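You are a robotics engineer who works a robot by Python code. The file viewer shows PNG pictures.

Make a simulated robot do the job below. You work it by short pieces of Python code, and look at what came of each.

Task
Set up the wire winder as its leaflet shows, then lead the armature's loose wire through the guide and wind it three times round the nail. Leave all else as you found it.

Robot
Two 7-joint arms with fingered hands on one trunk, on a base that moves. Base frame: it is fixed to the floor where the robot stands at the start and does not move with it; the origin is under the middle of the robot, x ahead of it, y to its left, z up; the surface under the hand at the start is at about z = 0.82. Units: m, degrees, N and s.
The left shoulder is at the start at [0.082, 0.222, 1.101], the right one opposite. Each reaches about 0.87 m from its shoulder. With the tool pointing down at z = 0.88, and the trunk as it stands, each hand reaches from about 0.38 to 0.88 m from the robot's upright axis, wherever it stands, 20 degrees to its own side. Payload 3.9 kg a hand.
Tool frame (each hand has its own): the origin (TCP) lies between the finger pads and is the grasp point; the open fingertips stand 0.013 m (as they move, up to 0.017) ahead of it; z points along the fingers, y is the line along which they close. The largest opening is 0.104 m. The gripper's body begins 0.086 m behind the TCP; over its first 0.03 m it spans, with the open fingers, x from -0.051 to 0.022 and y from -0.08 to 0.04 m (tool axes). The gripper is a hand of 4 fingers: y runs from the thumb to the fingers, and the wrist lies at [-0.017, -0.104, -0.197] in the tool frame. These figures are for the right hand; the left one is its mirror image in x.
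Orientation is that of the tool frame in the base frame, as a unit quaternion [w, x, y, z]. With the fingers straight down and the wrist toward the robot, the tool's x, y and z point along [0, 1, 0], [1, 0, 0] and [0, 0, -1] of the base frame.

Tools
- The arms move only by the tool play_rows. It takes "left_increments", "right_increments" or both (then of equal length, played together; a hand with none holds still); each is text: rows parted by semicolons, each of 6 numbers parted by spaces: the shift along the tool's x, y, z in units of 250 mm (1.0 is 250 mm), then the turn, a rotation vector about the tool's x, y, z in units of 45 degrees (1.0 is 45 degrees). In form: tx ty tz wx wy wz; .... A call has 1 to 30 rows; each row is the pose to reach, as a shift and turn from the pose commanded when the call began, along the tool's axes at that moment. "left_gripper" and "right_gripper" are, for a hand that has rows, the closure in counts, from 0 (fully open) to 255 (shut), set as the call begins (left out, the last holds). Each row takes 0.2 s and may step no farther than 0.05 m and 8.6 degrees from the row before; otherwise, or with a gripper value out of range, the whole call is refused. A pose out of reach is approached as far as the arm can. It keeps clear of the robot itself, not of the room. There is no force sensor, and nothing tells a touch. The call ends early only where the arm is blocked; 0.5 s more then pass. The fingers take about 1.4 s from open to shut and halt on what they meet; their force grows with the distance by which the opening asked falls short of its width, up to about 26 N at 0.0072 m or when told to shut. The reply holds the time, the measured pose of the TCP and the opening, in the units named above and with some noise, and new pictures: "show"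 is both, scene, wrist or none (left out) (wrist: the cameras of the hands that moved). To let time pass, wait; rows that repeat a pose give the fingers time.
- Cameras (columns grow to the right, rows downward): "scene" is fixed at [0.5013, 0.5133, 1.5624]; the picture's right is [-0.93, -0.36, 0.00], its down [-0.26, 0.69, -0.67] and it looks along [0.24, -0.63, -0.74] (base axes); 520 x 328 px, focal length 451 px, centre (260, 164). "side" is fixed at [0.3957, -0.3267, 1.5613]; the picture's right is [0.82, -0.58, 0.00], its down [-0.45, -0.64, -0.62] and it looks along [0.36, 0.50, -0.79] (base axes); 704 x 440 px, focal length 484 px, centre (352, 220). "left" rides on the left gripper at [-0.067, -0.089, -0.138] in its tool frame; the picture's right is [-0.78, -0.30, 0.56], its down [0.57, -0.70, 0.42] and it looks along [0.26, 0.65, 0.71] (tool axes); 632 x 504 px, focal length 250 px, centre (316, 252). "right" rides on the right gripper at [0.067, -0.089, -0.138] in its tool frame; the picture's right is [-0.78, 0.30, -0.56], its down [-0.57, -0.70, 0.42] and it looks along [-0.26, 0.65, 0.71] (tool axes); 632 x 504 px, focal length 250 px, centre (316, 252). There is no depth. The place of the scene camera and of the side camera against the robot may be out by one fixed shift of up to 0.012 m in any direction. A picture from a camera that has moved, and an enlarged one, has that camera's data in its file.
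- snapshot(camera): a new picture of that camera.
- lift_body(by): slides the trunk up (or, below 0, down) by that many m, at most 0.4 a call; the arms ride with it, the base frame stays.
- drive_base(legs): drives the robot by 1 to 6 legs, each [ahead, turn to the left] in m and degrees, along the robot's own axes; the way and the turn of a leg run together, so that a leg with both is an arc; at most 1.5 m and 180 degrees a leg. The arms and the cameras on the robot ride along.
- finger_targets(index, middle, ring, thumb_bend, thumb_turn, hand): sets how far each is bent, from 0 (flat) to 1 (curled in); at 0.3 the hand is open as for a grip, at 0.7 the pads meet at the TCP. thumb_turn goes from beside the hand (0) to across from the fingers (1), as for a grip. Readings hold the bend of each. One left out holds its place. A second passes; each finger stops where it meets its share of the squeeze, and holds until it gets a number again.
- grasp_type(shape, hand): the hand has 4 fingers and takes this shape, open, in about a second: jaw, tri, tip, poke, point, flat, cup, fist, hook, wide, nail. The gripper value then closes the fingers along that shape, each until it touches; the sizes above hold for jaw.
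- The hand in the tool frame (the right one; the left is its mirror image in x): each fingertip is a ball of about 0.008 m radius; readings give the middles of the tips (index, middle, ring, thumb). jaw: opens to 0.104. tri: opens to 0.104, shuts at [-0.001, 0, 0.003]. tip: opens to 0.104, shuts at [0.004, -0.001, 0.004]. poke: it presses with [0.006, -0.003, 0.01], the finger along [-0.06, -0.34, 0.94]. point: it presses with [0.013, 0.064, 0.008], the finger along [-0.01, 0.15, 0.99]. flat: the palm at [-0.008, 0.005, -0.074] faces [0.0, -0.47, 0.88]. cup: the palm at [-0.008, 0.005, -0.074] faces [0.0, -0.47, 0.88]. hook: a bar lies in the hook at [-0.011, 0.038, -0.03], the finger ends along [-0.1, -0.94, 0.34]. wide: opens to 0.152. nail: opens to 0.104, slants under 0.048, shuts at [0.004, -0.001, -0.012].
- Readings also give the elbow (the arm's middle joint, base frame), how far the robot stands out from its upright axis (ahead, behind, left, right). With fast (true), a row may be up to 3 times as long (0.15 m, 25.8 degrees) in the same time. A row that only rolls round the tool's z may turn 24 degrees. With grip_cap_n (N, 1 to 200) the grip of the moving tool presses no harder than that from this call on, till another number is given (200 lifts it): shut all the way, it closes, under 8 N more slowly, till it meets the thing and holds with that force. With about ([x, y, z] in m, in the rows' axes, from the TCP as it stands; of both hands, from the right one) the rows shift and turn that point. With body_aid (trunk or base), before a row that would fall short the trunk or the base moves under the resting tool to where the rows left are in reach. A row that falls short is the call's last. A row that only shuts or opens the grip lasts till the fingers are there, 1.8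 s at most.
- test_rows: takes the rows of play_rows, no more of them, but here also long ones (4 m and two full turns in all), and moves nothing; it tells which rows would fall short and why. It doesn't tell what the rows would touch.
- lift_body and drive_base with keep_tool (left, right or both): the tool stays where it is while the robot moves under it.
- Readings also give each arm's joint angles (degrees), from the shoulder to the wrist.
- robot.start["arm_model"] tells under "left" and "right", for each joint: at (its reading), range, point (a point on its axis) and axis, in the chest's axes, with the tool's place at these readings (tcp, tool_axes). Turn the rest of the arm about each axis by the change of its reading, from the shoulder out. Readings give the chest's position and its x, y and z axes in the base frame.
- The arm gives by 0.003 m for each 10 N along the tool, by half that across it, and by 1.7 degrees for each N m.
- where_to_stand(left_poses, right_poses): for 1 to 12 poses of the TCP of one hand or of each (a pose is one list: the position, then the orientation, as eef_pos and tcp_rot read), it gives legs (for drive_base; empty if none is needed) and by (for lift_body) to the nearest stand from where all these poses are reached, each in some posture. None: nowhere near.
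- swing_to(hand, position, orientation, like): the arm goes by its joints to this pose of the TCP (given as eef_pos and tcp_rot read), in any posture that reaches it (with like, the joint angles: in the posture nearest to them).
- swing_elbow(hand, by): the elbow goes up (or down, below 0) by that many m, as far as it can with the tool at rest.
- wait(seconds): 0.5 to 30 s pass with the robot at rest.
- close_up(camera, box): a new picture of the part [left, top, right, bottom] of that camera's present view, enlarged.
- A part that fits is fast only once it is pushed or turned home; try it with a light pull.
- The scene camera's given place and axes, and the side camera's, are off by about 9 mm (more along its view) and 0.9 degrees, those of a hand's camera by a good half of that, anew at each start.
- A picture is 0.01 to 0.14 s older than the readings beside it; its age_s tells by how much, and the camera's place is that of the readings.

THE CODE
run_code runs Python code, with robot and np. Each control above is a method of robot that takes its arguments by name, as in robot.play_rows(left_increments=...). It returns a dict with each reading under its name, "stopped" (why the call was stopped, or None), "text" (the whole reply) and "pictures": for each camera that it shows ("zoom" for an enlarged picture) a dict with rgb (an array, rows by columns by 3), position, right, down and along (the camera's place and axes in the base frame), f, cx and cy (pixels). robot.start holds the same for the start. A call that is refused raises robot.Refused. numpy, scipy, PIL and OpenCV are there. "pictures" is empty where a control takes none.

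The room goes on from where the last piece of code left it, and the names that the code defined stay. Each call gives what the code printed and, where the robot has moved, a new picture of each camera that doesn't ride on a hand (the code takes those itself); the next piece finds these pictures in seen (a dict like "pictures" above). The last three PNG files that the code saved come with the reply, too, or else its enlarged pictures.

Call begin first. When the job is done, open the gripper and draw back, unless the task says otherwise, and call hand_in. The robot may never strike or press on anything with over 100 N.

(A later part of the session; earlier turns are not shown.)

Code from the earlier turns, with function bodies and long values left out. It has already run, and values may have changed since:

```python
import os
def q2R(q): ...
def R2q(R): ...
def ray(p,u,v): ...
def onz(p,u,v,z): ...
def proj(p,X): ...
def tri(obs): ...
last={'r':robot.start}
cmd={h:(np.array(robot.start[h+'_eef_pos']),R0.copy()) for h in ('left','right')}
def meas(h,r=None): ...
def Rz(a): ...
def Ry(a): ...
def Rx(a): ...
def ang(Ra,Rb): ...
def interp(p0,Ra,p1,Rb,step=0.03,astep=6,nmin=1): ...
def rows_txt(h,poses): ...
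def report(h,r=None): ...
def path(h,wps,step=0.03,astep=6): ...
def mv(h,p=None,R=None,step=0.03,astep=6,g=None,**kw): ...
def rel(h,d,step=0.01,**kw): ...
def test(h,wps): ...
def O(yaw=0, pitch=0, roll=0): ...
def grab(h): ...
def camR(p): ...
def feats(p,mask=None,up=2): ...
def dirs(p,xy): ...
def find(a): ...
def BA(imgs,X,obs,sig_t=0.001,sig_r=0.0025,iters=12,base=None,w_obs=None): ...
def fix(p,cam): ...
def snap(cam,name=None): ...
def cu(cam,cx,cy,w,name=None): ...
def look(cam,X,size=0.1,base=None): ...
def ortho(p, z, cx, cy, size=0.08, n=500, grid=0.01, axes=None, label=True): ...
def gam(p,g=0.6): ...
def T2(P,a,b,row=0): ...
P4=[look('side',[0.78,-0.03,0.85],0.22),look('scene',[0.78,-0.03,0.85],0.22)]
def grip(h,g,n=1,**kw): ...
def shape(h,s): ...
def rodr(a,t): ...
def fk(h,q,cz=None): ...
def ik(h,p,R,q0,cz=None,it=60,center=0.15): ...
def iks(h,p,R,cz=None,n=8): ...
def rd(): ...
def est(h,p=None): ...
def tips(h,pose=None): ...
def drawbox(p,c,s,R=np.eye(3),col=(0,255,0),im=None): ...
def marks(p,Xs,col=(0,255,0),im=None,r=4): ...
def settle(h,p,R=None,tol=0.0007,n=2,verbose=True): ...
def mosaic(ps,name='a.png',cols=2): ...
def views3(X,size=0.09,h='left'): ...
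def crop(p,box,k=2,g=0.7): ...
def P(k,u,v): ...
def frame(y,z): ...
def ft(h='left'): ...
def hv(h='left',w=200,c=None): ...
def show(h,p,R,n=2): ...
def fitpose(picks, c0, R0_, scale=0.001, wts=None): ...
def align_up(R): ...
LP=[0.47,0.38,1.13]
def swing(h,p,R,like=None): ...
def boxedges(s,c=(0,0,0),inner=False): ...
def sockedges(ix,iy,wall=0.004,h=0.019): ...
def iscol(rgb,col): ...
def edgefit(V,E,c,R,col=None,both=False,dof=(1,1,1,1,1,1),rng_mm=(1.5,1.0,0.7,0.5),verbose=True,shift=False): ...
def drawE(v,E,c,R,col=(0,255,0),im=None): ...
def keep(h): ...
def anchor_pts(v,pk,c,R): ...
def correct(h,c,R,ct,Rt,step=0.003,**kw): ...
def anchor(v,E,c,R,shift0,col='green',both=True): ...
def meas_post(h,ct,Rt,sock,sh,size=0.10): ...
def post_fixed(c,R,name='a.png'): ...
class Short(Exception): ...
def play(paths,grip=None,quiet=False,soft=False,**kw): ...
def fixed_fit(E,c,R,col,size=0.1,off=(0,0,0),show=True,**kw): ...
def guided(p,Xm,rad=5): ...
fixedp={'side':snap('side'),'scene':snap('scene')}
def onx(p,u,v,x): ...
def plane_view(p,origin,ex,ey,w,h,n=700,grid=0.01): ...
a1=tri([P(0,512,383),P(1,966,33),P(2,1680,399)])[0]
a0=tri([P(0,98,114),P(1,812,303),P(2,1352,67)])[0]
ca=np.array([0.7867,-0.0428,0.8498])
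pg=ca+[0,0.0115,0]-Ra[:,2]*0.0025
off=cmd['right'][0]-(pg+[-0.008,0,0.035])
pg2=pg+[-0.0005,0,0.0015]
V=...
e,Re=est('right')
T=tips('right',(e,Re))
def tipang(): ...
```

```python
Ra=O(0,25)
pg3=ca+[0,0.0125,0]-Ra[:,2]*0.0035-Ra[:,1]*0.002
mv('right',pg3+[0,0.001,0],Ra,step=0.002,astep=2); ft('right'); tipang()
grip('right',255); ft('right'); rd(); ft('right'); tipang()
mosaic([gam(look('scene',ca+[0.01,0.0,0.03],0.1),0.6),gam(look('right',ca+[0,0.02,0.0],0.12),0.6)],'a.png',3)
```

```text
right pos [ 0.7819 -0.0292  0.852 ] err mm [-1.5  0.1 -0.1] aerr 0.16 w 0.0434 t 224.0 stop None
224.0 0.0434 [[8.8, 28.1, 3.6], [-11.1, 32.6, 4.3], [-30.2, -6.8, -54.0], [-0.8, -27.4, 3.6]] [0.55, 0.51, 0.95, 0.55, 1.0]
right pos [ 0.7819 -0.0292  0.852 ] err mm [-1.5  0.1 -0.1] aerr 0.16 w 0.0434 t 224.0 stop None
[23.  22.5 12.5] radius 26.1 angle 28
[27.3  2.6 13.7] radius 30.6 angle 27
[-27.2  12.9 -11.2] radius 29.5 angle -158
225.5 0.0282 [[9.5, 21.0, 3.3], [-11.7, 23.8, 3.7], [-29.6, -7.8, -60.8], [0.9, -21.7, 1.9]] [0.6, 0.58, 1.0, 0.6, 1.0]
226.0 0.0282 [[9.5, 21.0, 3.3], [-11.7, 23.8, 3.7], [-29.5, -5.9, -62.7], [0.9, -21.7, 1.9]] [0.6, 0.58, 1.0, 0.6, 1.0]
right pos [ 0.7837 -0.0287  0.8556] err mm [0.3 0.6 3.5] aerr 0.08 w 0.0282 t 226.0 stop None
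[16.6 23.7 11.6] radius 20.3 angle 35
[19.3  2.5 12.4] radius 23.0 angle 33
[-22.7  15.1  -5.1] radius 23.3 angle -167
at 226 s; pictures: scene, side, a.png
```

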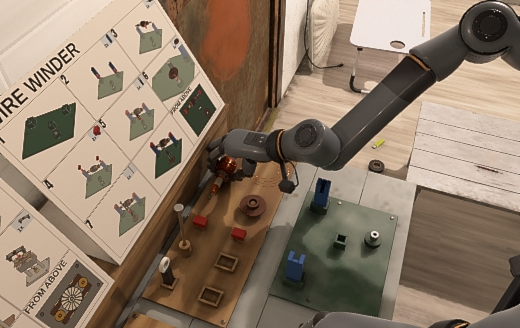

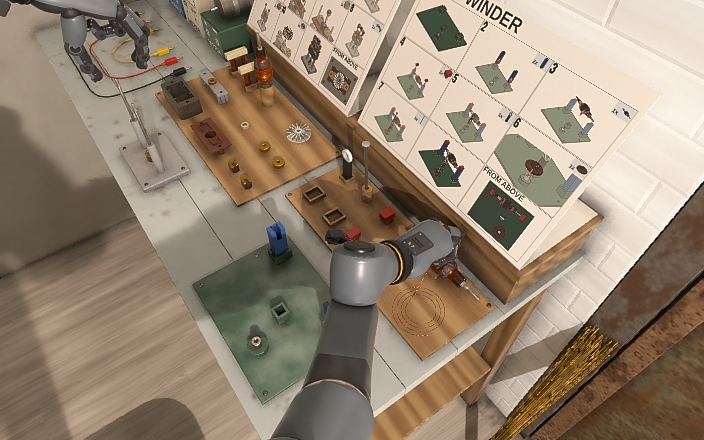

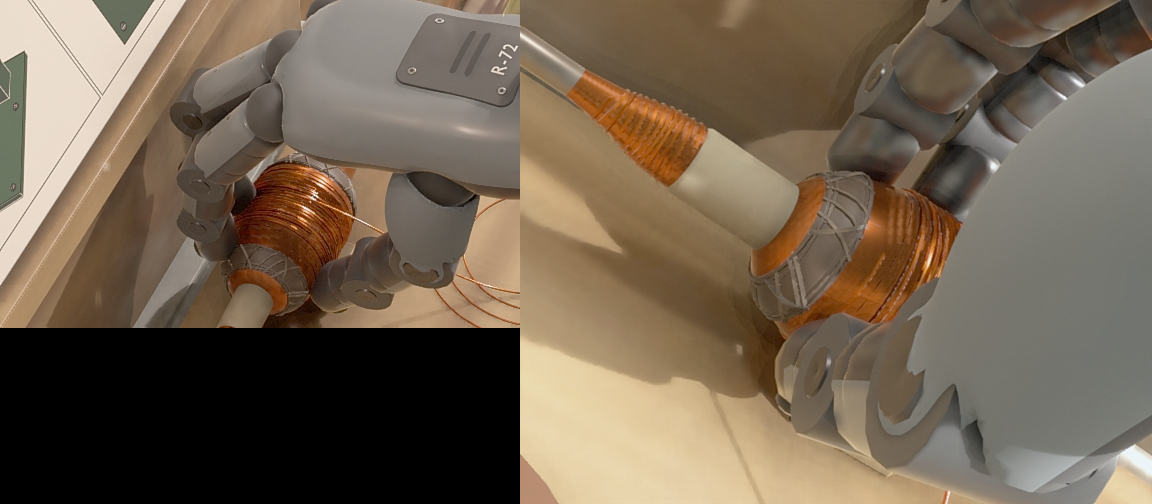

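```python
h0=hv('right',300,(270,290))
rel('right',[0,0,0.0085],step=0.002); ft('right'); h1=hv('right',300,(270,290))
rd();rd();rd();rd(); ft('right'); h2=hv('right',300,(270,290)); tipang()
mosaic([h0,h1,h2],'a.png',3)
```

```text
right pos [ 0.7801 -0.0281  0.8625] err mm [-3.3  1.2  1.9] aerr 0.23 w 0.022 t 227.4 stop None
227.4 0.022 [[7.7, 13.7, 3.3], [-10.4, 19.9, 3.0], [-30.6, -5.2, -65.0], [1.3, -16.4, 1.9]] [0.67, 0.61, 1.0, 0.61, 1.0]
229.5 0.0213 [[7.7, 13.7, 3.3], [-10.4, 19.9, 3.0], [-30.6, -5.2, -65.0], [1.3, -16.4, 1.9]] [0.67, 0.61, 1.0, 0.61, 1.0]
right pos [ 0.7801 -0.028   0.8627] err mm [-3.3  1.3  2.1] aerr 0.08 w 0.0213 t 229.5 stop None
[ 7.9 23.1 16.9] radius 18.7 angle 65
[13.5  5.  19.8] radius 23.9 angle 56
[-19.9  16.6   5.4] radius 20.7 angle 165
at 229 s; pictures: scene, side, a.png
```

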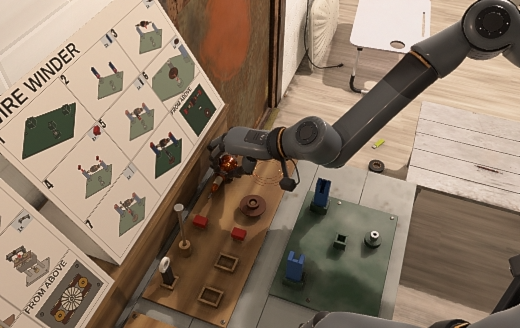

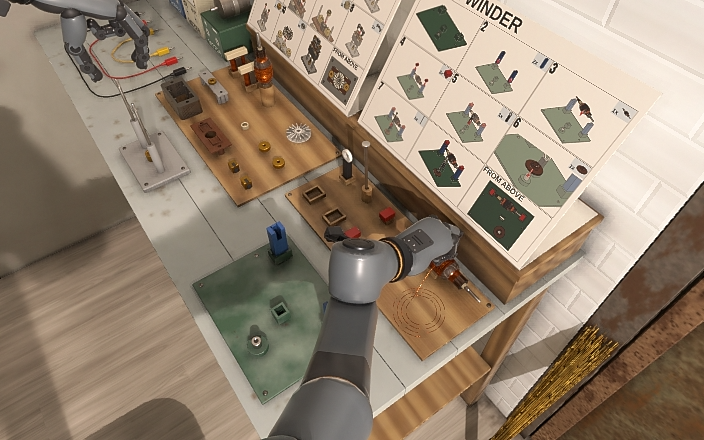

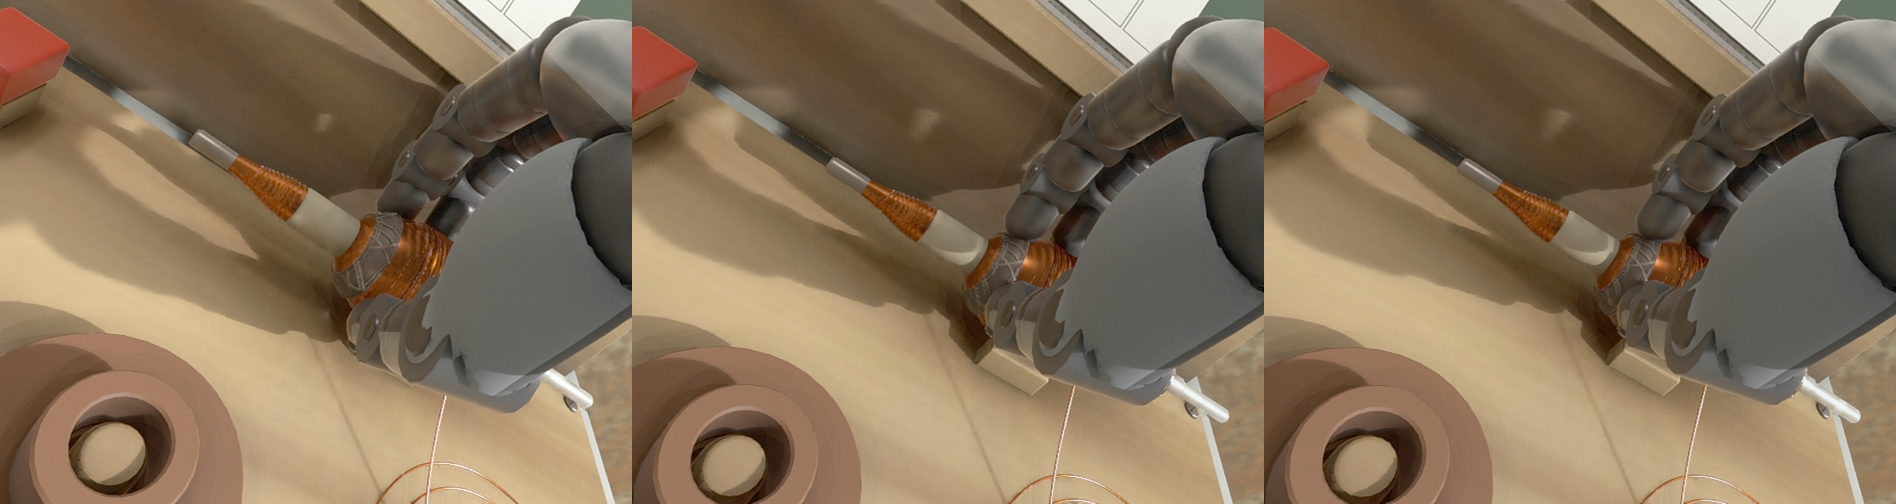

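```python
grip('right',150)
play({'right':path('right',[(cmd['right'][0]-Ra[:,2]*0.03+[-0.005,0,0.01],None),([0.72,-0.11,0.93],O(0,10))],0.02,6)})
Xb=np.array([0.772,-0.043,0.84])
V=[gam(look('right',Xb,0.07),0.7),gam(look('scene',Xb,0.07),0.7),gam(P4[0],0.7)]
mosaic([marks(v,[a0,a1,ca]) for v in V],'a.png',3); mosaic(V,'b.png',3); os.remove('b.png')
```

```text
right pos [ 0.7201 -0.1111  0.9301] err mm [ 0.1 -1.1  0.1] aerr 0.28 w 0.0442 t 233.4 stop None
at 233 s; pictures: scene, side, a.png
```

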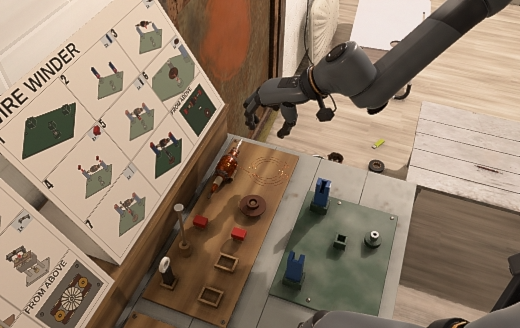

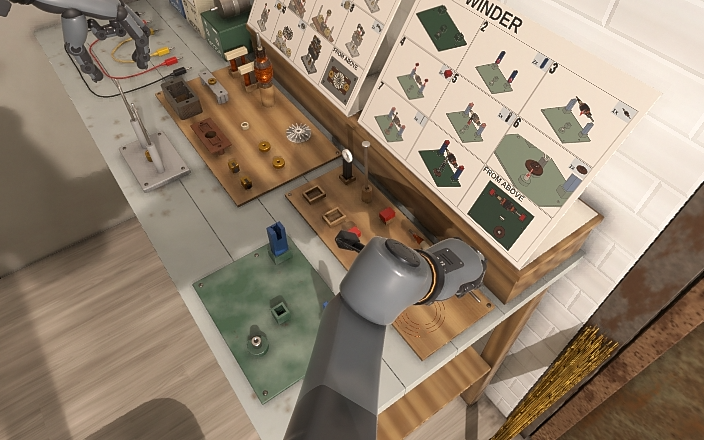

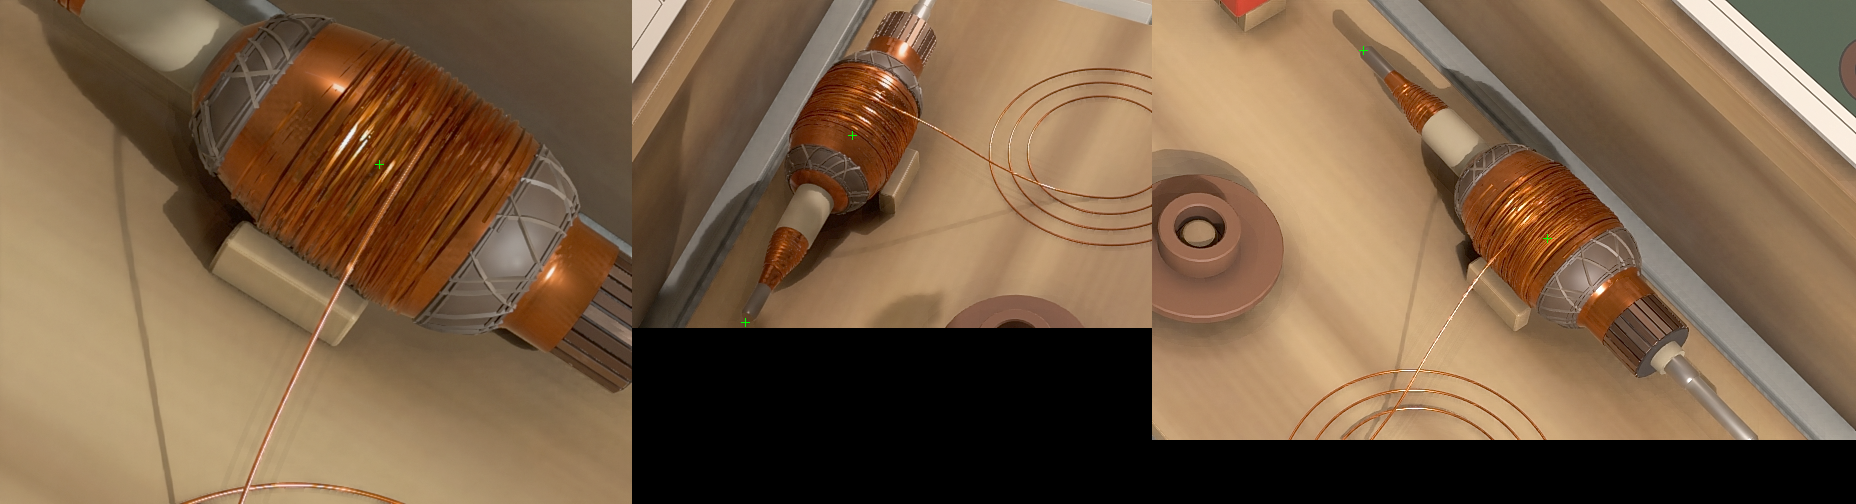

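```python
print(tri([P(0,228,246),P(1,894,193),P(2,1468,266)]))
print(tri([P(0,351,318),P(1,919,152),P(2,1516,317)]))
print(tri([P(0,333,346),P(2,1515,331)]))
print(tri([P(0,211,270),P(1,894,214)]))
print(tri([P(0,245,222),P(1,881,192)]))
print('wire',tri([P(0,350,270),P(1,930,123)]))
```

```text
(array([ 0.7659, -0.0317,  0.8382]), [0.0007, 0.0007, 0.0002])
(array([ 0.7663, -0.0538,  0.8373]), [0.0003, 0.0001, 0.0002])
(array([ 0.7676, -0.0539,  0.8273]), [0.0003, 0.0003])
(array([ 0.7668, -0.0312,  0.8278]), [0.0001, 0.0001])
(array([ 0.7713, -0.0313,  0.8377]), [0.0001, 0.0001])
wire (array([ 0.7587, -0.0494,  0.8592]), [0.001, 0.001])
at 233 s; pictures: none, as the robot has not moved
```

```python
Ra=O(0,20)
pgx=ca+[0,-0.0205,0]-Ra[:,2]*0.0005
play({'right':path('right',[(pgx-Ra[:,2]*0.045+[0,0,0.005],Ra)],0.02,6)})
r=robot.finger_targets(index=0.535,middle=0.595,thumb_bend=0.545,hand='right'); last['r']=r; ft('right')
e,_=settle('right',pgx-Ra[:,2]*0.045+[0,0,0.005],n=1); off=cmd['right'][0]-e
mv('right',pgx-Ra[:,2]*0.02+off,None,step=0.005); tipang()
mv('right',pgx-Ra[:,2]*0.008+off,None,step=0.004); ft('right'); tipang()
mv('right',pgx+off,None,step=0.003); ft('right'); tipang()
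mosaic([gam(look('scene',ca+[0.0,-0.02,0.02],0.1),0.6),gam(look('right',ca+[0,-0.01,0.0],0.12),0.6),gam(look('side',ca+[0,-0.02,0.0],0.12),0.6)],'a.png',3)
```

```text
right pos [ 0.7686 -0.0626  0.8975] err mm [-2.5  0.7 -0.1] aerr 0.09 w 0.0442 t 234.8 stop None
235.7 0.0444 [[9.3, 29.2, 4.1], [-11.2, 21.8, 3.8], [-29.6, -7.0, -54.2], [-0.2, -29.8, 2.4]] [0.53, 0.59, 0.95, 0.53, 1.0]
settled [ 0.7723 -0.0644  0.8977] err [ 1.1 -1.1  0.1] cmd off [ 2.1 -1.1 -0.2]
right pos [ 0.7815 -0.0622  0.8688] err mm [0.8 1.1 0.1] aerr 0.09 w 0.0444 t 237.8 stop None
right pos [ 0.7815 -0.0622  0.8688] err mm [0.8 1.1 0.1] aerr 0.09 w 0.0444 t 237.8 stop None
[ 23.1 -10.8  26. ] radius 34.7 angle 48
[ 16.  -31.3  23.7] radius 28.6 angle 56
[-32.2 -20.1   7.6] radius 33.1 angle 167
right pos [ 0.7846 -0.0633  0.8588] err mm [-0.2  0.   1.3] aerr 0.29 w 0.0446 t 238.8 stop None
238.8 0.0446 [[9.3, 29.2, 4.1], [-11.2, 21.8, 3.8], [-29.6, -7.0, -54.2], [-0.1, -29.0, 2.5]] [0.53, 0.59, 0.95, 0.54, 1.0]
right pos [ 0.7846 -0.0633  0.8588] err mm [-0.2  0.   1.3] aerr 0.29 w 0.0446 t 238.8 stop None
[ 25.6 -11.   15.4] radius 29.9 angle 31
[ 18.5 -31.5  13.1] radius 22.7 angle 35
[-29.6 -20.4  -3.3] radius 29.7 angle -174
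right pos [ 0.7871 -0.0625  0.8517] err mm [-0.5  0.8  1.8] aerr 0.16 w 0.0441 t 239.9 stop None
239.9 0.0441 [[9.3, 29.2, 4.1], [-11.2, 21.8, 3.8], [-29.6, -7.0, -54.2], [-0.1, -29.0, 2.5]] [0.53, 0.59, 0.95, 0.54, 1.0]
right pos [ 0.7871 -0.0625  0.8517] err mm [-0.5  0.8  1.8] aerr 0.16 w 0.0441 t 239.9 stop None
[ 30.1 -10.    8.2] radius 31.2 angle 15
[ 23.  -30.5   5.9] radius 23.7 angle 14
[-25.2 -19.3 -10.3] radius 27.2 angle -158
at 240 s; pictures: scene, side, a.png
```

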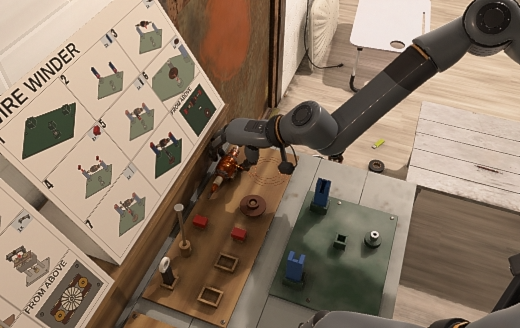

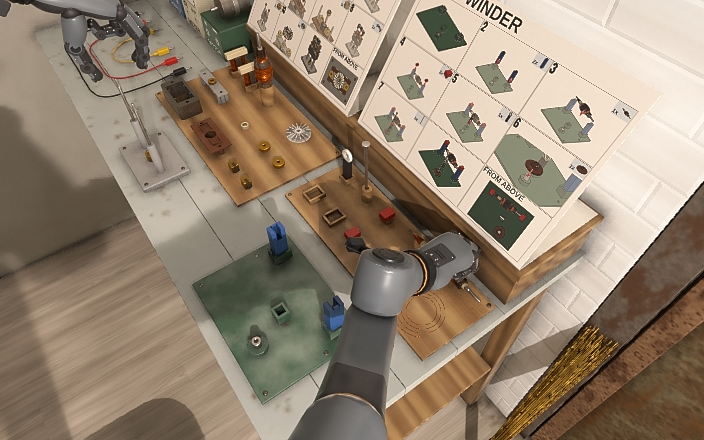

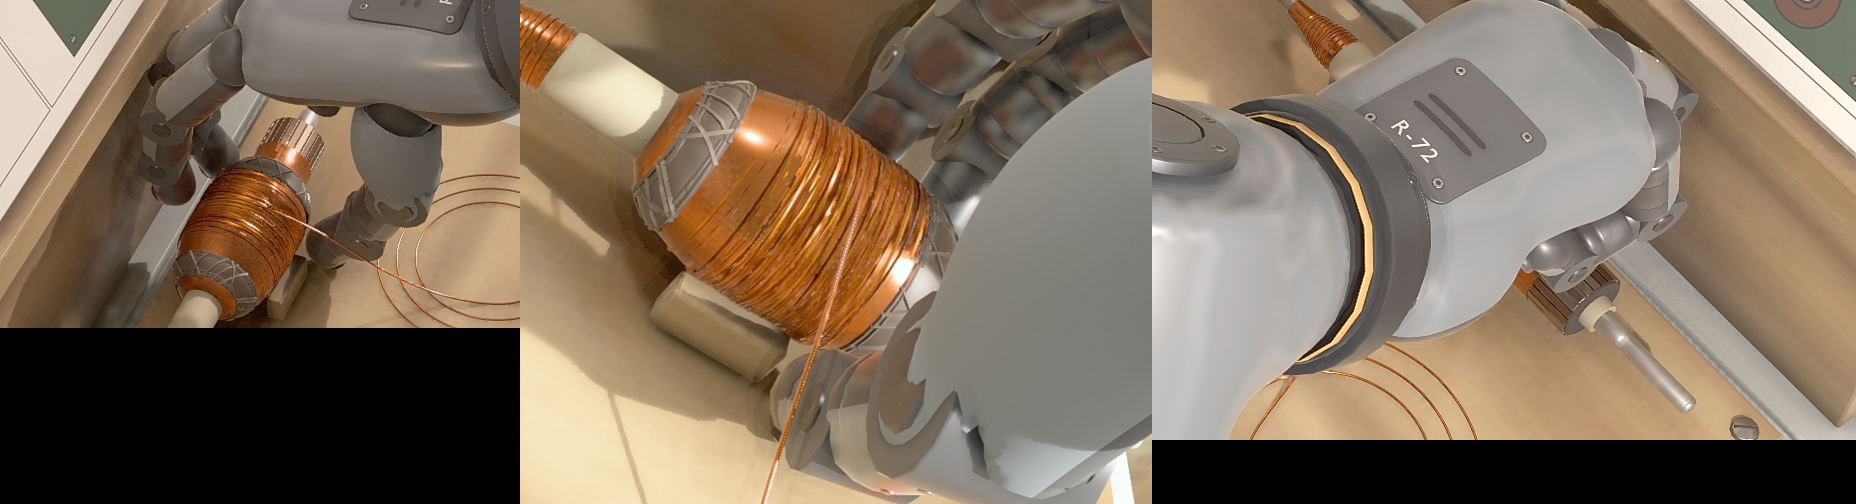

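```python
rel('right',[-0.001,-0.001,-0.002],step=0.001); tipang()
grip('right',255,grip_cap_n=16); ft('right'); rd(); ft('right'); tipang()
h0=hv('right',300,(270,290))
rel('right',[0,0,0.006],step=0.002); ft('right'); h1=hv('right',300,(270,290))
rd();rd();rd();rd(); ft('right'); h2=hv('right',300,(270,290)); tipang()
mosaic([h0,h1,h2],'a.png',3)
```

```text
right pos [ 0.786  -0.0634  0.8513] err mm [-0.6  0.9  3.4] aerr 0.34 w 0.0465 t 241.0 stop None
right pos [ 0.786  -0.0634  0.8513] err mm [-0.6  0.9  3.4] aerr 0.34 w 0.0465 t 241.0 stop None
[ 27.5 -11.1   8. ] radius 28.7 angle 16
[ 22.3 -31.    4.2] radius 22.7 angle 11
[-29.5 -21.  -10.6] radius 31.4 angle -160
242.3 0.0268 [[9.2, 22.9, 4.1], [-11.1, 16.1, 4.2], [-29.6, -7.5, -58.2], [-1.7, -23.2, 2.2]] [0.58, 0.63, 0.99, 0.59, 1.0]
242.8 0.0264 [[9.2, 22.9, 4.1], [-11.1, 16.1, 4.2], [-29.7, -6.3, -63.1], [-1.7, -23.2, 2.2]] [0.58, 0.64, 1.0, 0.59, 1.0]
right pos [ 0.7889 -0.066   0.8485] err mm [ 2.3 -1.7  0.6] aerr 0.12 w 0.0264 t 242.8 stop None
[ 24.1 -13.7   3.5] radius 24.4 angle 8
[ 17.8 -34.    1.1] radius 17.8 angle 4
[-19.9 -24.6 -10.4] radius 22.4 angle -152
right pos [ 0.787  -0.063   0.8525] err mm [ 0.4  1.3 -1.4] aerr 0.24 w 0.0207 t 243.9 stop None
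243.9 0.0207 [[7.4, 13.7, 2.7], [-10.5, 6.0, -0.3], [-30.1, -4.3, -64.2], [2.7, -9.0, -0.5]] [0.68, 0.72, 1.0, 0.62, 1.0]
246.2 0.0013 [[7.5, 8.9, 2.8], [-10.5, -2.7, 1.8], [-30.1, -4.3, -64.2], [0.9, -5.3, 0.2]] [0.7, 0.73, 1.0, 0.68, 1.0]
right pos [ 0.7887 -0.0634  0.8532] err mm [ 2.1  0.9 -0.7] aerr 0.15 w 0.0013 t 246.2 stop None
[  9.7 -13.1   3.6] radius 10.4 angle 20
[ -1.5 -31.1   0.6] radius 1.6 angle 160
[ -4.5 -19.7   1.2] radius 4.7 angle 165
at 246 s; pictures: scene, side, a.png
```

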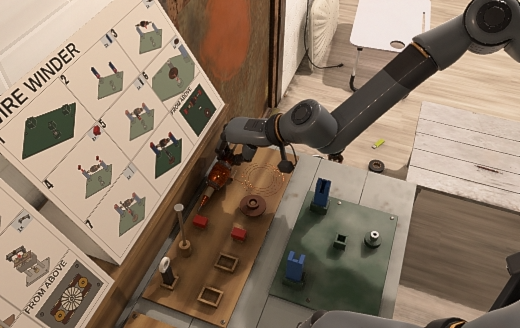

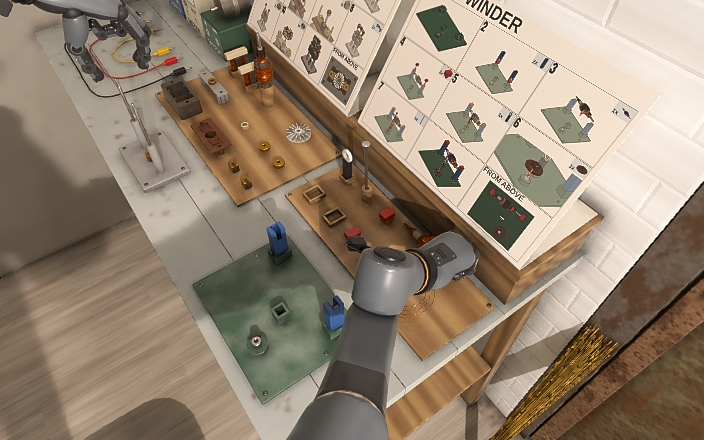

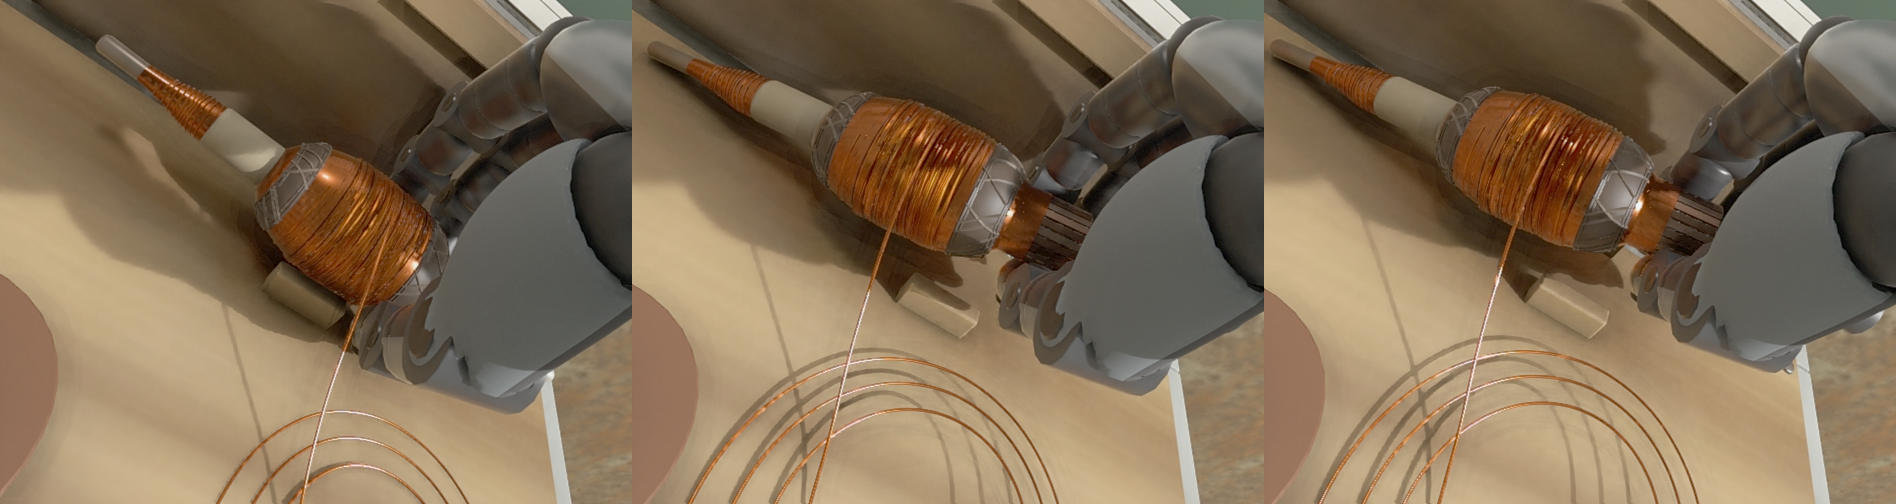

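```python
V=[gam(look('right',ca+[0,0.02,0.0],0.2),0.65),gam(look('scene',ca+[-0.02,0.0,0.01],0.22),0.65),gam(look('side',ca+[-0.01,0.02,0.0],0.22),0.65)]
mosaic(V,'a.png',3); ft('right')
```

```text
246.2 0.0013 [[7.5, 8.9, 2.8], [-10.5, -2.7, 1.8], [-30.1, -4.3, -64.2], [0.9, -5.3, 0.2]] [0.7, 0.73, 1.0, 0.68, 1.0]
at 246 s; pictures: a.png
```

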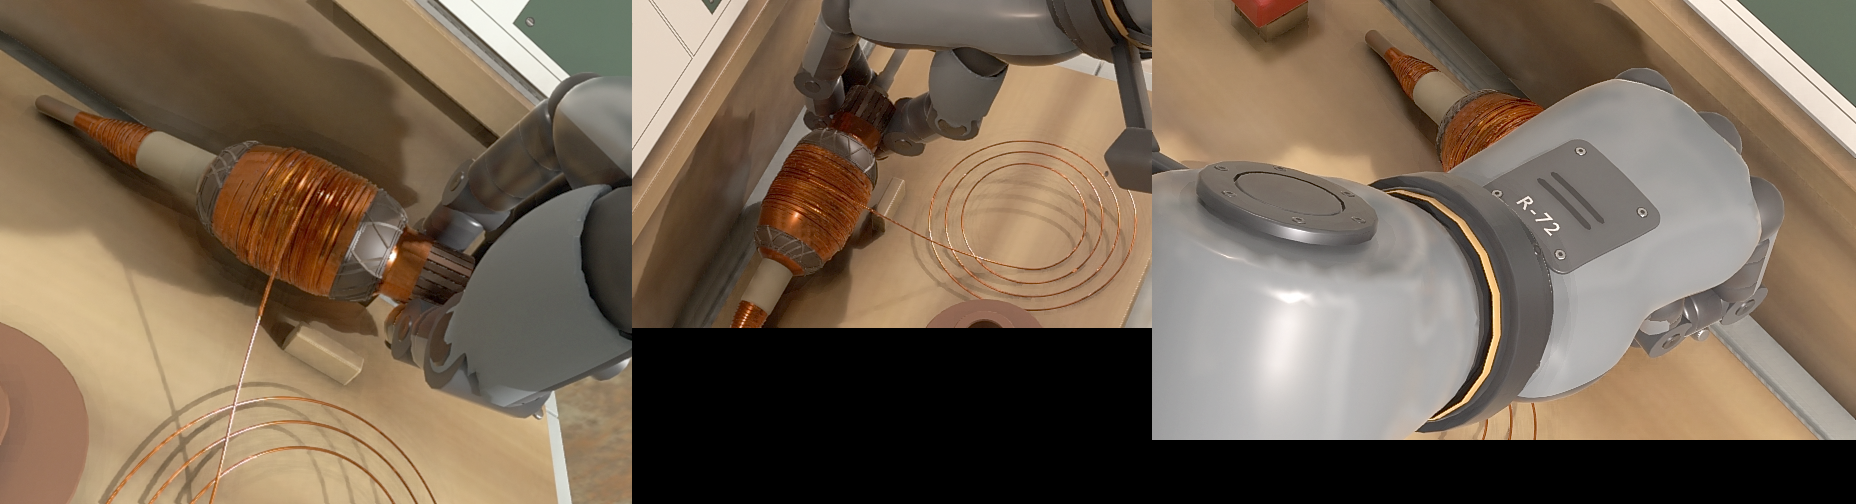

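```python
pL=np.array([0.54,0.22,1.08]); w=pL-fixedp['side']['position']; w/=np.linalg.norm(w)
yy=np.cross([0,0,-1.],w); yy/=np.linalg.norm(yy); RLp=np.stack([w,yy,np.cross(w,yy)],1); print(RLp)
mv('left',pL,RLp,step=0.04,astep=8); print(last['r']['left_joint angles'])
ims=[]
for s_,g in (('tri',158),('tri',255),('tip',255)):
    if s_!=last['r']['left_shape']: shape('left',s_)
    grip('left',g); ft('left'); e,Re=est('left')
    z=gam(look('side',e-Re[:,2]*0.04,0.22),0.6)
    im=plane_view(z,e-Re[:,2]*0.04,Re[:,1],-Re[:,2],0.14,0.12,n=630)
    ims.append(im)
mosaic(ims,'a.png',3)
```

```text
[[ 0.1984  0.9666 -0.1625]
 [ 0.7476 -0.2565 -0.6126]
 [-0.6338  0.     -0.7735]]
left pos [0.5413 0.2201 1.0799] err mm [ 1.3  0.1 -0.1] aerr 0.21 w 0.0443 t 247.9 stop None
[65.5, 101.0, -46.5, 113.2, 132.2, -52.0, 25.9]
249.0 0.0389 [[-9.1, 27.5, 3.7], [10.7, 28.0, 4.1], [30.0, -6.5, -53.8], [0.4, -28.0, 2.8]] [0.54, 0.55, 0.95, 0.55, 1.0]
250.9 0.0002 [[-6.9, 3.2, 3.8], [10.6, 2.3, 2.4], [29.7, -7.4, -55.0], [0.0, -6.2, 1.8]] [0.7, 0.72, 0.96, 0.7, 1.0]
255.8 0.0 [[-7.4, 2.3, 4.2], [10.4, -4.1, -44.4], [30.3, -6.9, -53.4], [-0.2, -9.7, 3.2]] [0.7, 0.93, 0.95, 0.7, 1.0]
at 256 s; pictures: scene, side, a.png
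```

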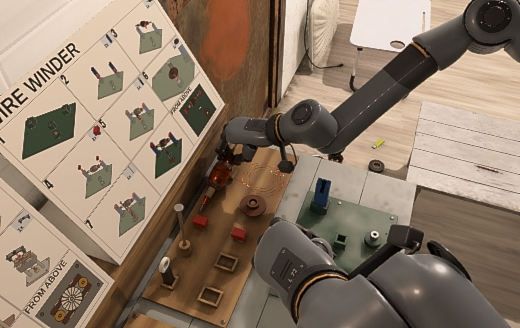

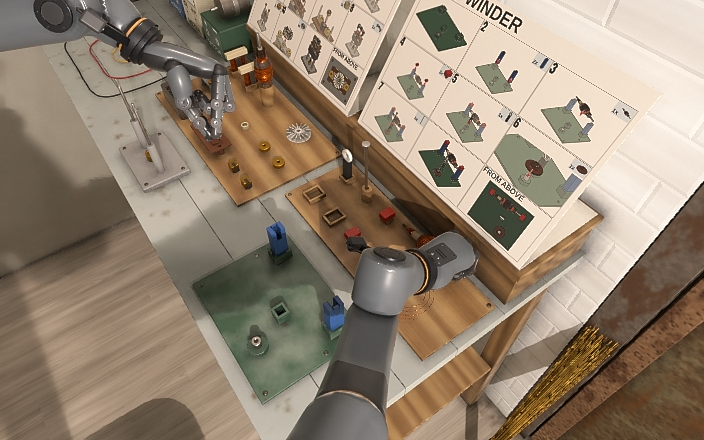

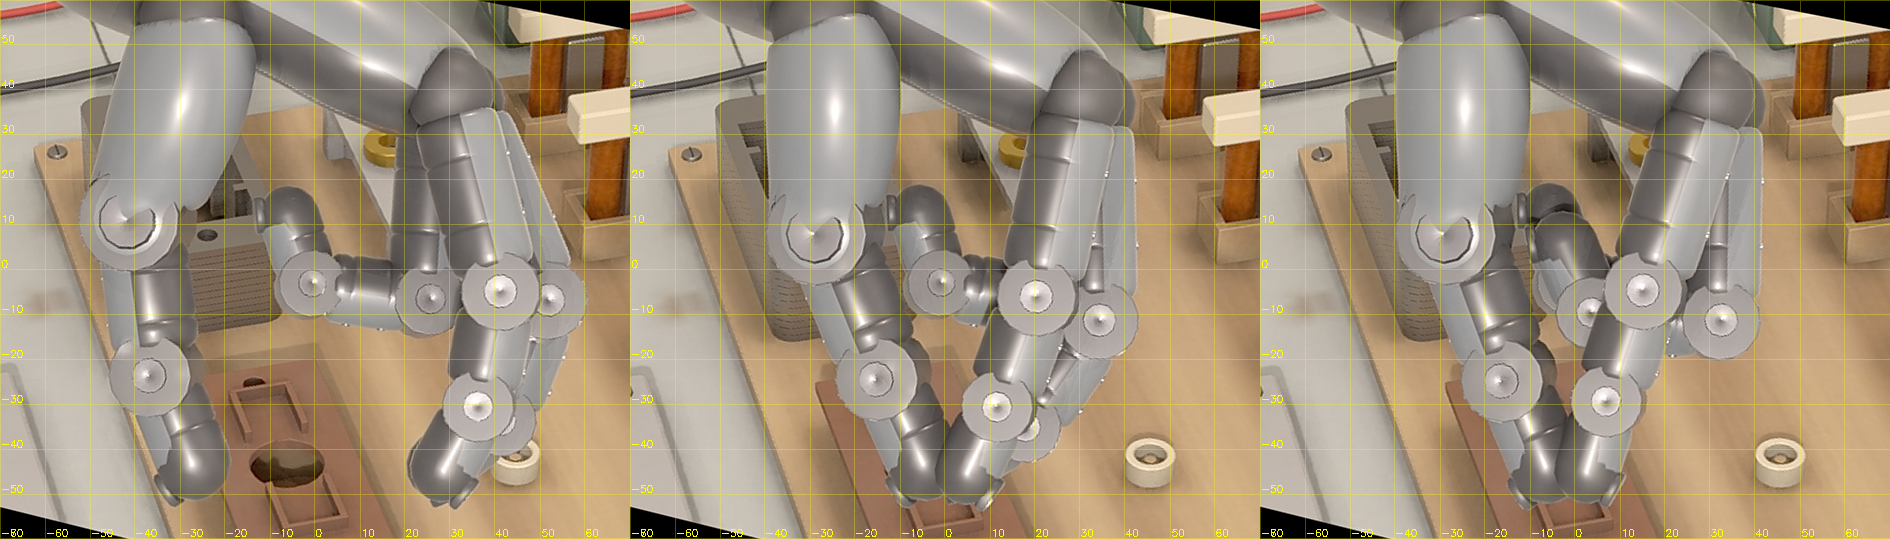

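```python
shape('left','tri')
mv('left',LP,O(0),step=0.04,astep=8,g=140,quiet=True)
rel('right',[0,0,-0.007],step=0.002)
rel('right',[-0.001,-0.012,0],step=0.002); ft('right')
V=[gam(look('right',ca+[0,0.02,0.0],0.22),0.65),gam(look('scene',ca+[-0.02,0.02,0.01],0.24),0.65),gam(look('side',ca+[-0.01,0.02,0.0],0.22),0.65)]
mosaic(V,'a.png',3)
```

```text
right pos [ 0.7867 -0.0638  0.846 ] err mm [ 0.1  0.5 -0.9] aerr 0.15 w 0.0006 t 260.0 stop None
right pos [ 0.787  -0.0756  0.845 ] err mm [ 1.4  0.7 -1.9] aerr 0.22 w 0.0005 t 261.6 stop None
261.6 0.0005 [[7.2, 8.2, 2.7], [-11.7, -3.7, 1.0], [-30.1, -4.3, -64.2], [0.8, -5.3, -0.1]] [0.7, 0.73, 1.0, 0.69, 1.0]
at 262 s; pictures: scene, side, a.png
```

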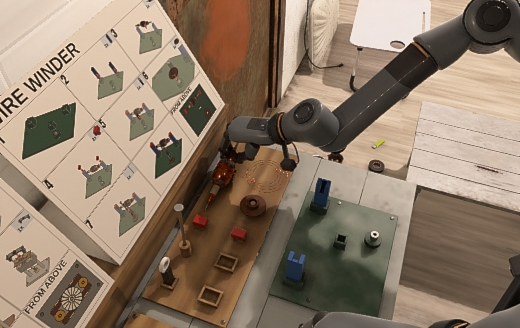

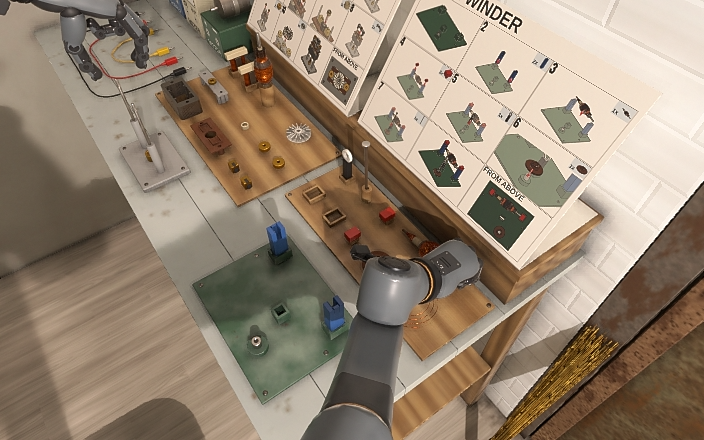

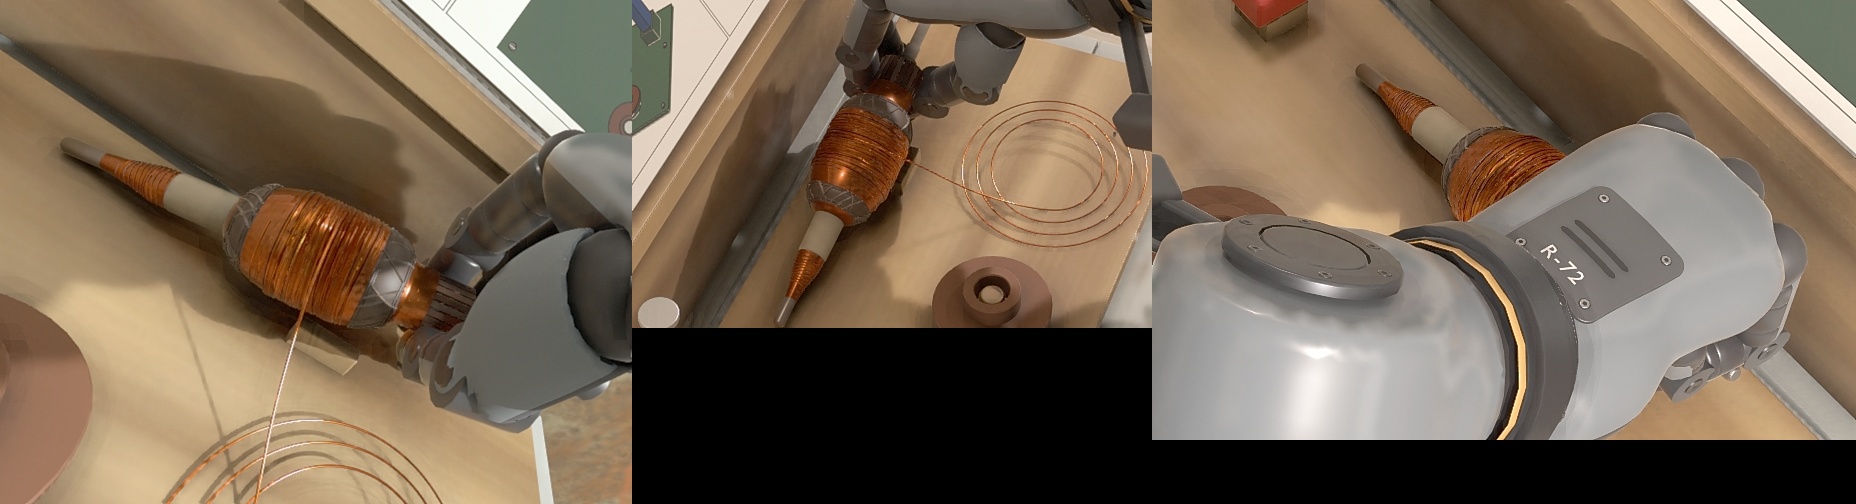

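```python
t0_,r_=tri([P(0,63,144),P(1,779,324),P(2,1360,68)]); print(t0_,r_)
t1_,r_=tri([P(0,434,296),P(1,897,84)]); print(t1_,r_)
ax=(t1_-t0_)/np.linalg.norm(t1_-t0_); print(ax,'centre',t0_+0.09*ax)
```

```text
[0.7878 0.06   0.83  ] [0.0011, 0.0006, 0.0007]
[ 0.7812 -0.0634  0.8668] [0.0006, 0.0006]
[-0.0505 -0.9573  0.2847] centre [ 0.7832 -0.0262  0.8557]
at 262 s; pictures: none, as the robot has not moved
```

```python
rel('right',[0.001,-0.0045,0],step=0.0015)
for g in (235,220,205,190,175):
    play({'right':path('right',[(cmd['right'][0]+[0,0,0.0009],None)])*4},grip={'right':g},quiet=True); ft('right')
play({'right':path('right',[(cmd['right'][0]-Ra[:,2]*0.035+[-0.005,0,0.005],None),([0.73,-0.11,0.93],O(0,10))],0.01,6)})
V=[gam(look('right',ca+[0,0.0,0.0],0.2),0.65),gam(look('scene',ca+[-0.02,0.0,0.0],0.26),0.65),gam(look('side',ca+[-0.01,0.0,0.0],0.26),0.65)]
mosaic([marks(v,[a0+[0,0.009,0],a1+[0,0.009,0]]) for v in V],'a.png',3)
```

```text
right pos [ 0.7871 -0.0798  0.8465] err mm [ 0.5  1.  -0.4] aerr 0.22 w 0.0005 t 262.7 stop None
264.6 0.0077 [[7.3, 13.7, 4.4], [-11.3, -0.6, 1.4], [-30.1, -4.3, -64.2], [0.6, -9.0, 1.0]] [0.66, 0.73, 1.0, 0.66, 1.0]
266.4 0.0107 [[8.2, 15.2, 4.0], [-11.0, 9.5, 2.6], [-29.8, -6.7, -61.1], [0.3, -10.9, 2.7]] [0.65, 0.69, 0.99, 0.66, 1.0]
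268.4 0.0199 [[8.2, 18.0, 4.6], [-11.0, 15.0, 3.3], [-29.4, -6.2, -61.4], [-0.3, -17.3, 2.1]] [0.62, 0.65, 0.99, 0.62, 1.0]
269.6 0.0246 [[8.7, 21.7, 3.3], [-11.0, 21.4, 3.8], [-29.7, -6.8, -54.5], [-0.3, -22.9, 3.1]] [0.6, 0.6, 0.95, 0.61, 1.0]
271.4 0.0342 [[8.5, 24.0, 4.3], [-10.9, 23.9, 4.4], [-29.7, -6.8, -54.5], [0.3, -27.1, 1.7]] [0.57, 0.58, 0.95, 0.55, 1.0]
right pos [ 0.7297 -0.109   0.9295] err mm [-0.3  1.  -0.5] aerr 0.29 w 0.0314 t 274.3 stop None
at 274 s; pictures: scene, side, a.png
```

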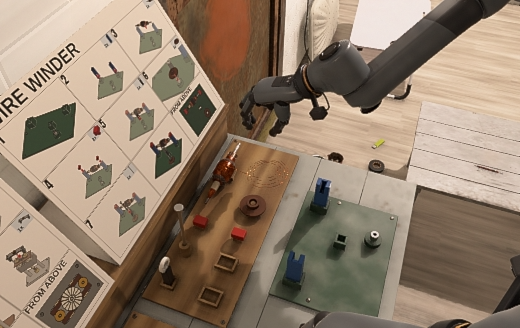

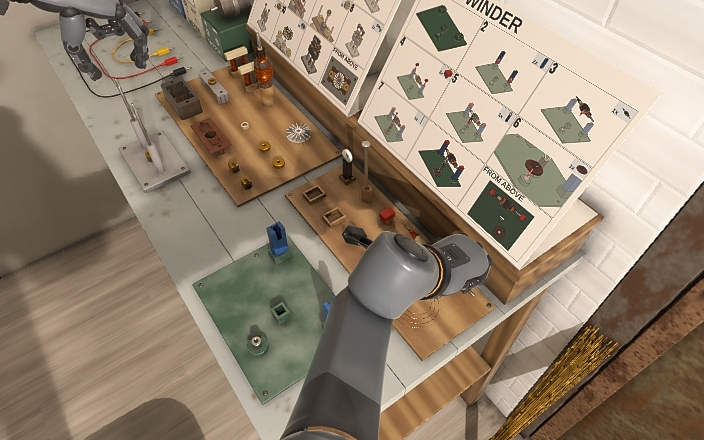

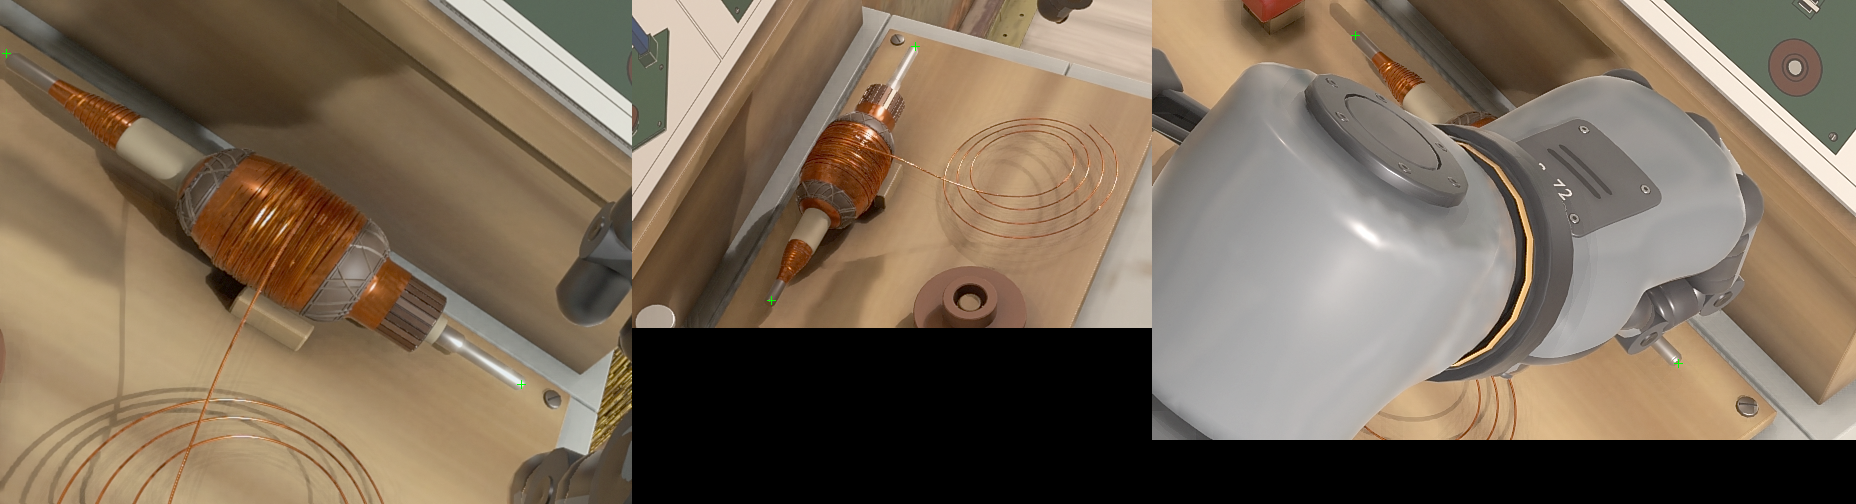

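```python
a0=tri([P(0,7,57),P(1,772,303),P(2,1357,34)])[0]; a1=tri([P(0,518,386),P(1,914,47),P(2,1678,361)])[0]; ca=(a0+a1)/2; print(a0,a1,ca)
Ra=O(0,22)
pgx=ca+[0,0.0085,0]-Ra[:,2]*0.002
play({'right':path('right',[(pgx-Ra[:,2]*0.045+[0,0,0.005],Ra)],0.02,6)},grip={'right':150})
r=robot.finger_targets(index=0.545,middle=0.545,thumb_bend=0.545,hand='right'); last['r']=r; ft('right')
e,_=settle('right',pgx-Ra[:,2]*0.045+[0,0,0.005],n=1); off=cmd['right'][0]-e; off[:]=np.clip(off,-0.001,0.001)
mv('right',pgx-Ra[:,2]*0.015+off+[-0.001,0,0],None,step=0.005,quiet=True); tipang()
mv('right',pgx+off,None,step=0.003,quiet=True); ft('right'); tipang()
mosaic([gam(look('scene',ca+[0.0,0.0,0.02],0.1),0.6),gam(look('right',ca+[0,0.01,0.0],0.12),0.6)],'a.png',3)
```

```text
Traceback (most recent call last):
  File "code81", line 2, in <module>
    a0=tri([P(0,7,57),P(1,772,303),P(2,1357,34)])[0]; a1=tri([P(0,518,386),P(1,914,47),P(2,1678,361)])[0]; ca=(a0+a1)/2; print(a0,a1,ca)
       ~~~^^^^^^^^^^^^^^^^^^^^^^^^^^^^^^^^^^^^^^^
  File "code3", line 19, in tri
    o,d=ray(p,u,v); M=np.eye(3)-np.outer(d,d); A+=M;b+=M@o
        ~~~^^^^^^^
  File "code3", line 9, in ray
    d=np.array(p['along'])+np.array(p['right'])*(u-p['cx'])/p['f']+np.array(p['down'])*(v-p['cy'])/p['f']
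               ~^^^^^^^^^
IndexError: only integers, slices (`:`), ellipsis (`...`), numpy.newaxis (`None`) and integer or boolean arrays are valid indices
at 274 s; pictures: none, as the robot has not moved
```

```python
def drawn(p,im): q=dict(p); q['rgb']=im; return q
last['ps']=V
a0=tri([P(0,7,57),P(1,772,303),P(2,1357,34)])[0]; a1=tri([P(0,518,386),P(1,914,47),P(2,1678,361)])[0]; ca=(a0+a1)/2; print(a0,a1,ca)
Ra=O(0,22)
pgx=ca+[0,0.0085,0]-Ra[:,2]*0.002
play({'right':path('right',[(pgx-Ra[:,2]*0.045+[0,0,0.005],Ra)],0.02,6)},grip={'right':150})
r=robot.finger_targets(index=0.545,middle=0.545,thumb_bend=0.545,hand='right'); last['r']=r; ft('right')
e,_=settle('right',pgx-Ra[:,2]*0.045+[0,0,0.005],n=1); off=cmd['right'][0]-e; off[:]=np.clip(off,-0.001,0.001)
mv('right',pgx-Ra[:,2]*0.015+off+[-0.001,0,0],None,step=0.005,quiet=True); tipang()
mv('right',pgx+off,None,step=0.003,quiet=True); ft('right'); tipang()
mosaic([gam(look('scene',ca+[0.0,0.0,0.02],0.1),0.6),gam(look('right',ca+[0,0.01,0.0],0.12),0.6)],'a.png',3)
```

```text
[0.7869 0.0562 0.8488] [ 0.7875 -0.1229  0.8487] [ 0.7872 -0.0334  0.8488]
right pos [ 0.7694 -0.0252  0.8978] err mm [-0.2 -0.3  0.4] aerr 0.14 w 0.0397 t 275.8 stop None
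276.7 0.0446 [[9.2, 29.0, 4.0], [-10.9, 27.9, 3.5], [-29.7, -6.8, -54.5], [-0.2, -30.7, 3.3]] [0.54, 0.54, 0.95, 0.54, 1.0]
settled [ 0.7691 -0.0251  0.8964] err [-0.5 -0.2 -1. ] cmd off [ 0.7 -0.2 -1.6]
right pos [ 0.7818 -0.025   0.8637] err mm [ 1.  -0.2 -0.3] aerr 0.16 w 0.0446 t 279.2 stop None
[22.6 17.9 22.4] radius 31.8 angle 45
[21.3 -2.2 22.4] radius 30.9 angle 46
[-33.1   8.6   0.7] radius 33.1 angle 179
280.8 0.0446 [[9.2, 29.0, 4.0], [-11.3, 26.0, 2.9], [-29.7, -6.8, -54.5], [-0.2, -30.7, 3.3]] [0.54, 0.57, 0.95, 0.54, 1.0]
right pos [ 0.7835 -0.0235  0.8547] err mm [-4.   1.3  4.6] aerr 1.70 w 0.0446 t 280.8 stop None
[24.1 18.8 14.4] radius 28.1 angle 31
[20.8 -1.7 14.2] radius 25.2 angle 34
[-30.9   9.7  -8.8] radius 32.2 angle -164
at 281 s; pictures: scene, side, a.png
```

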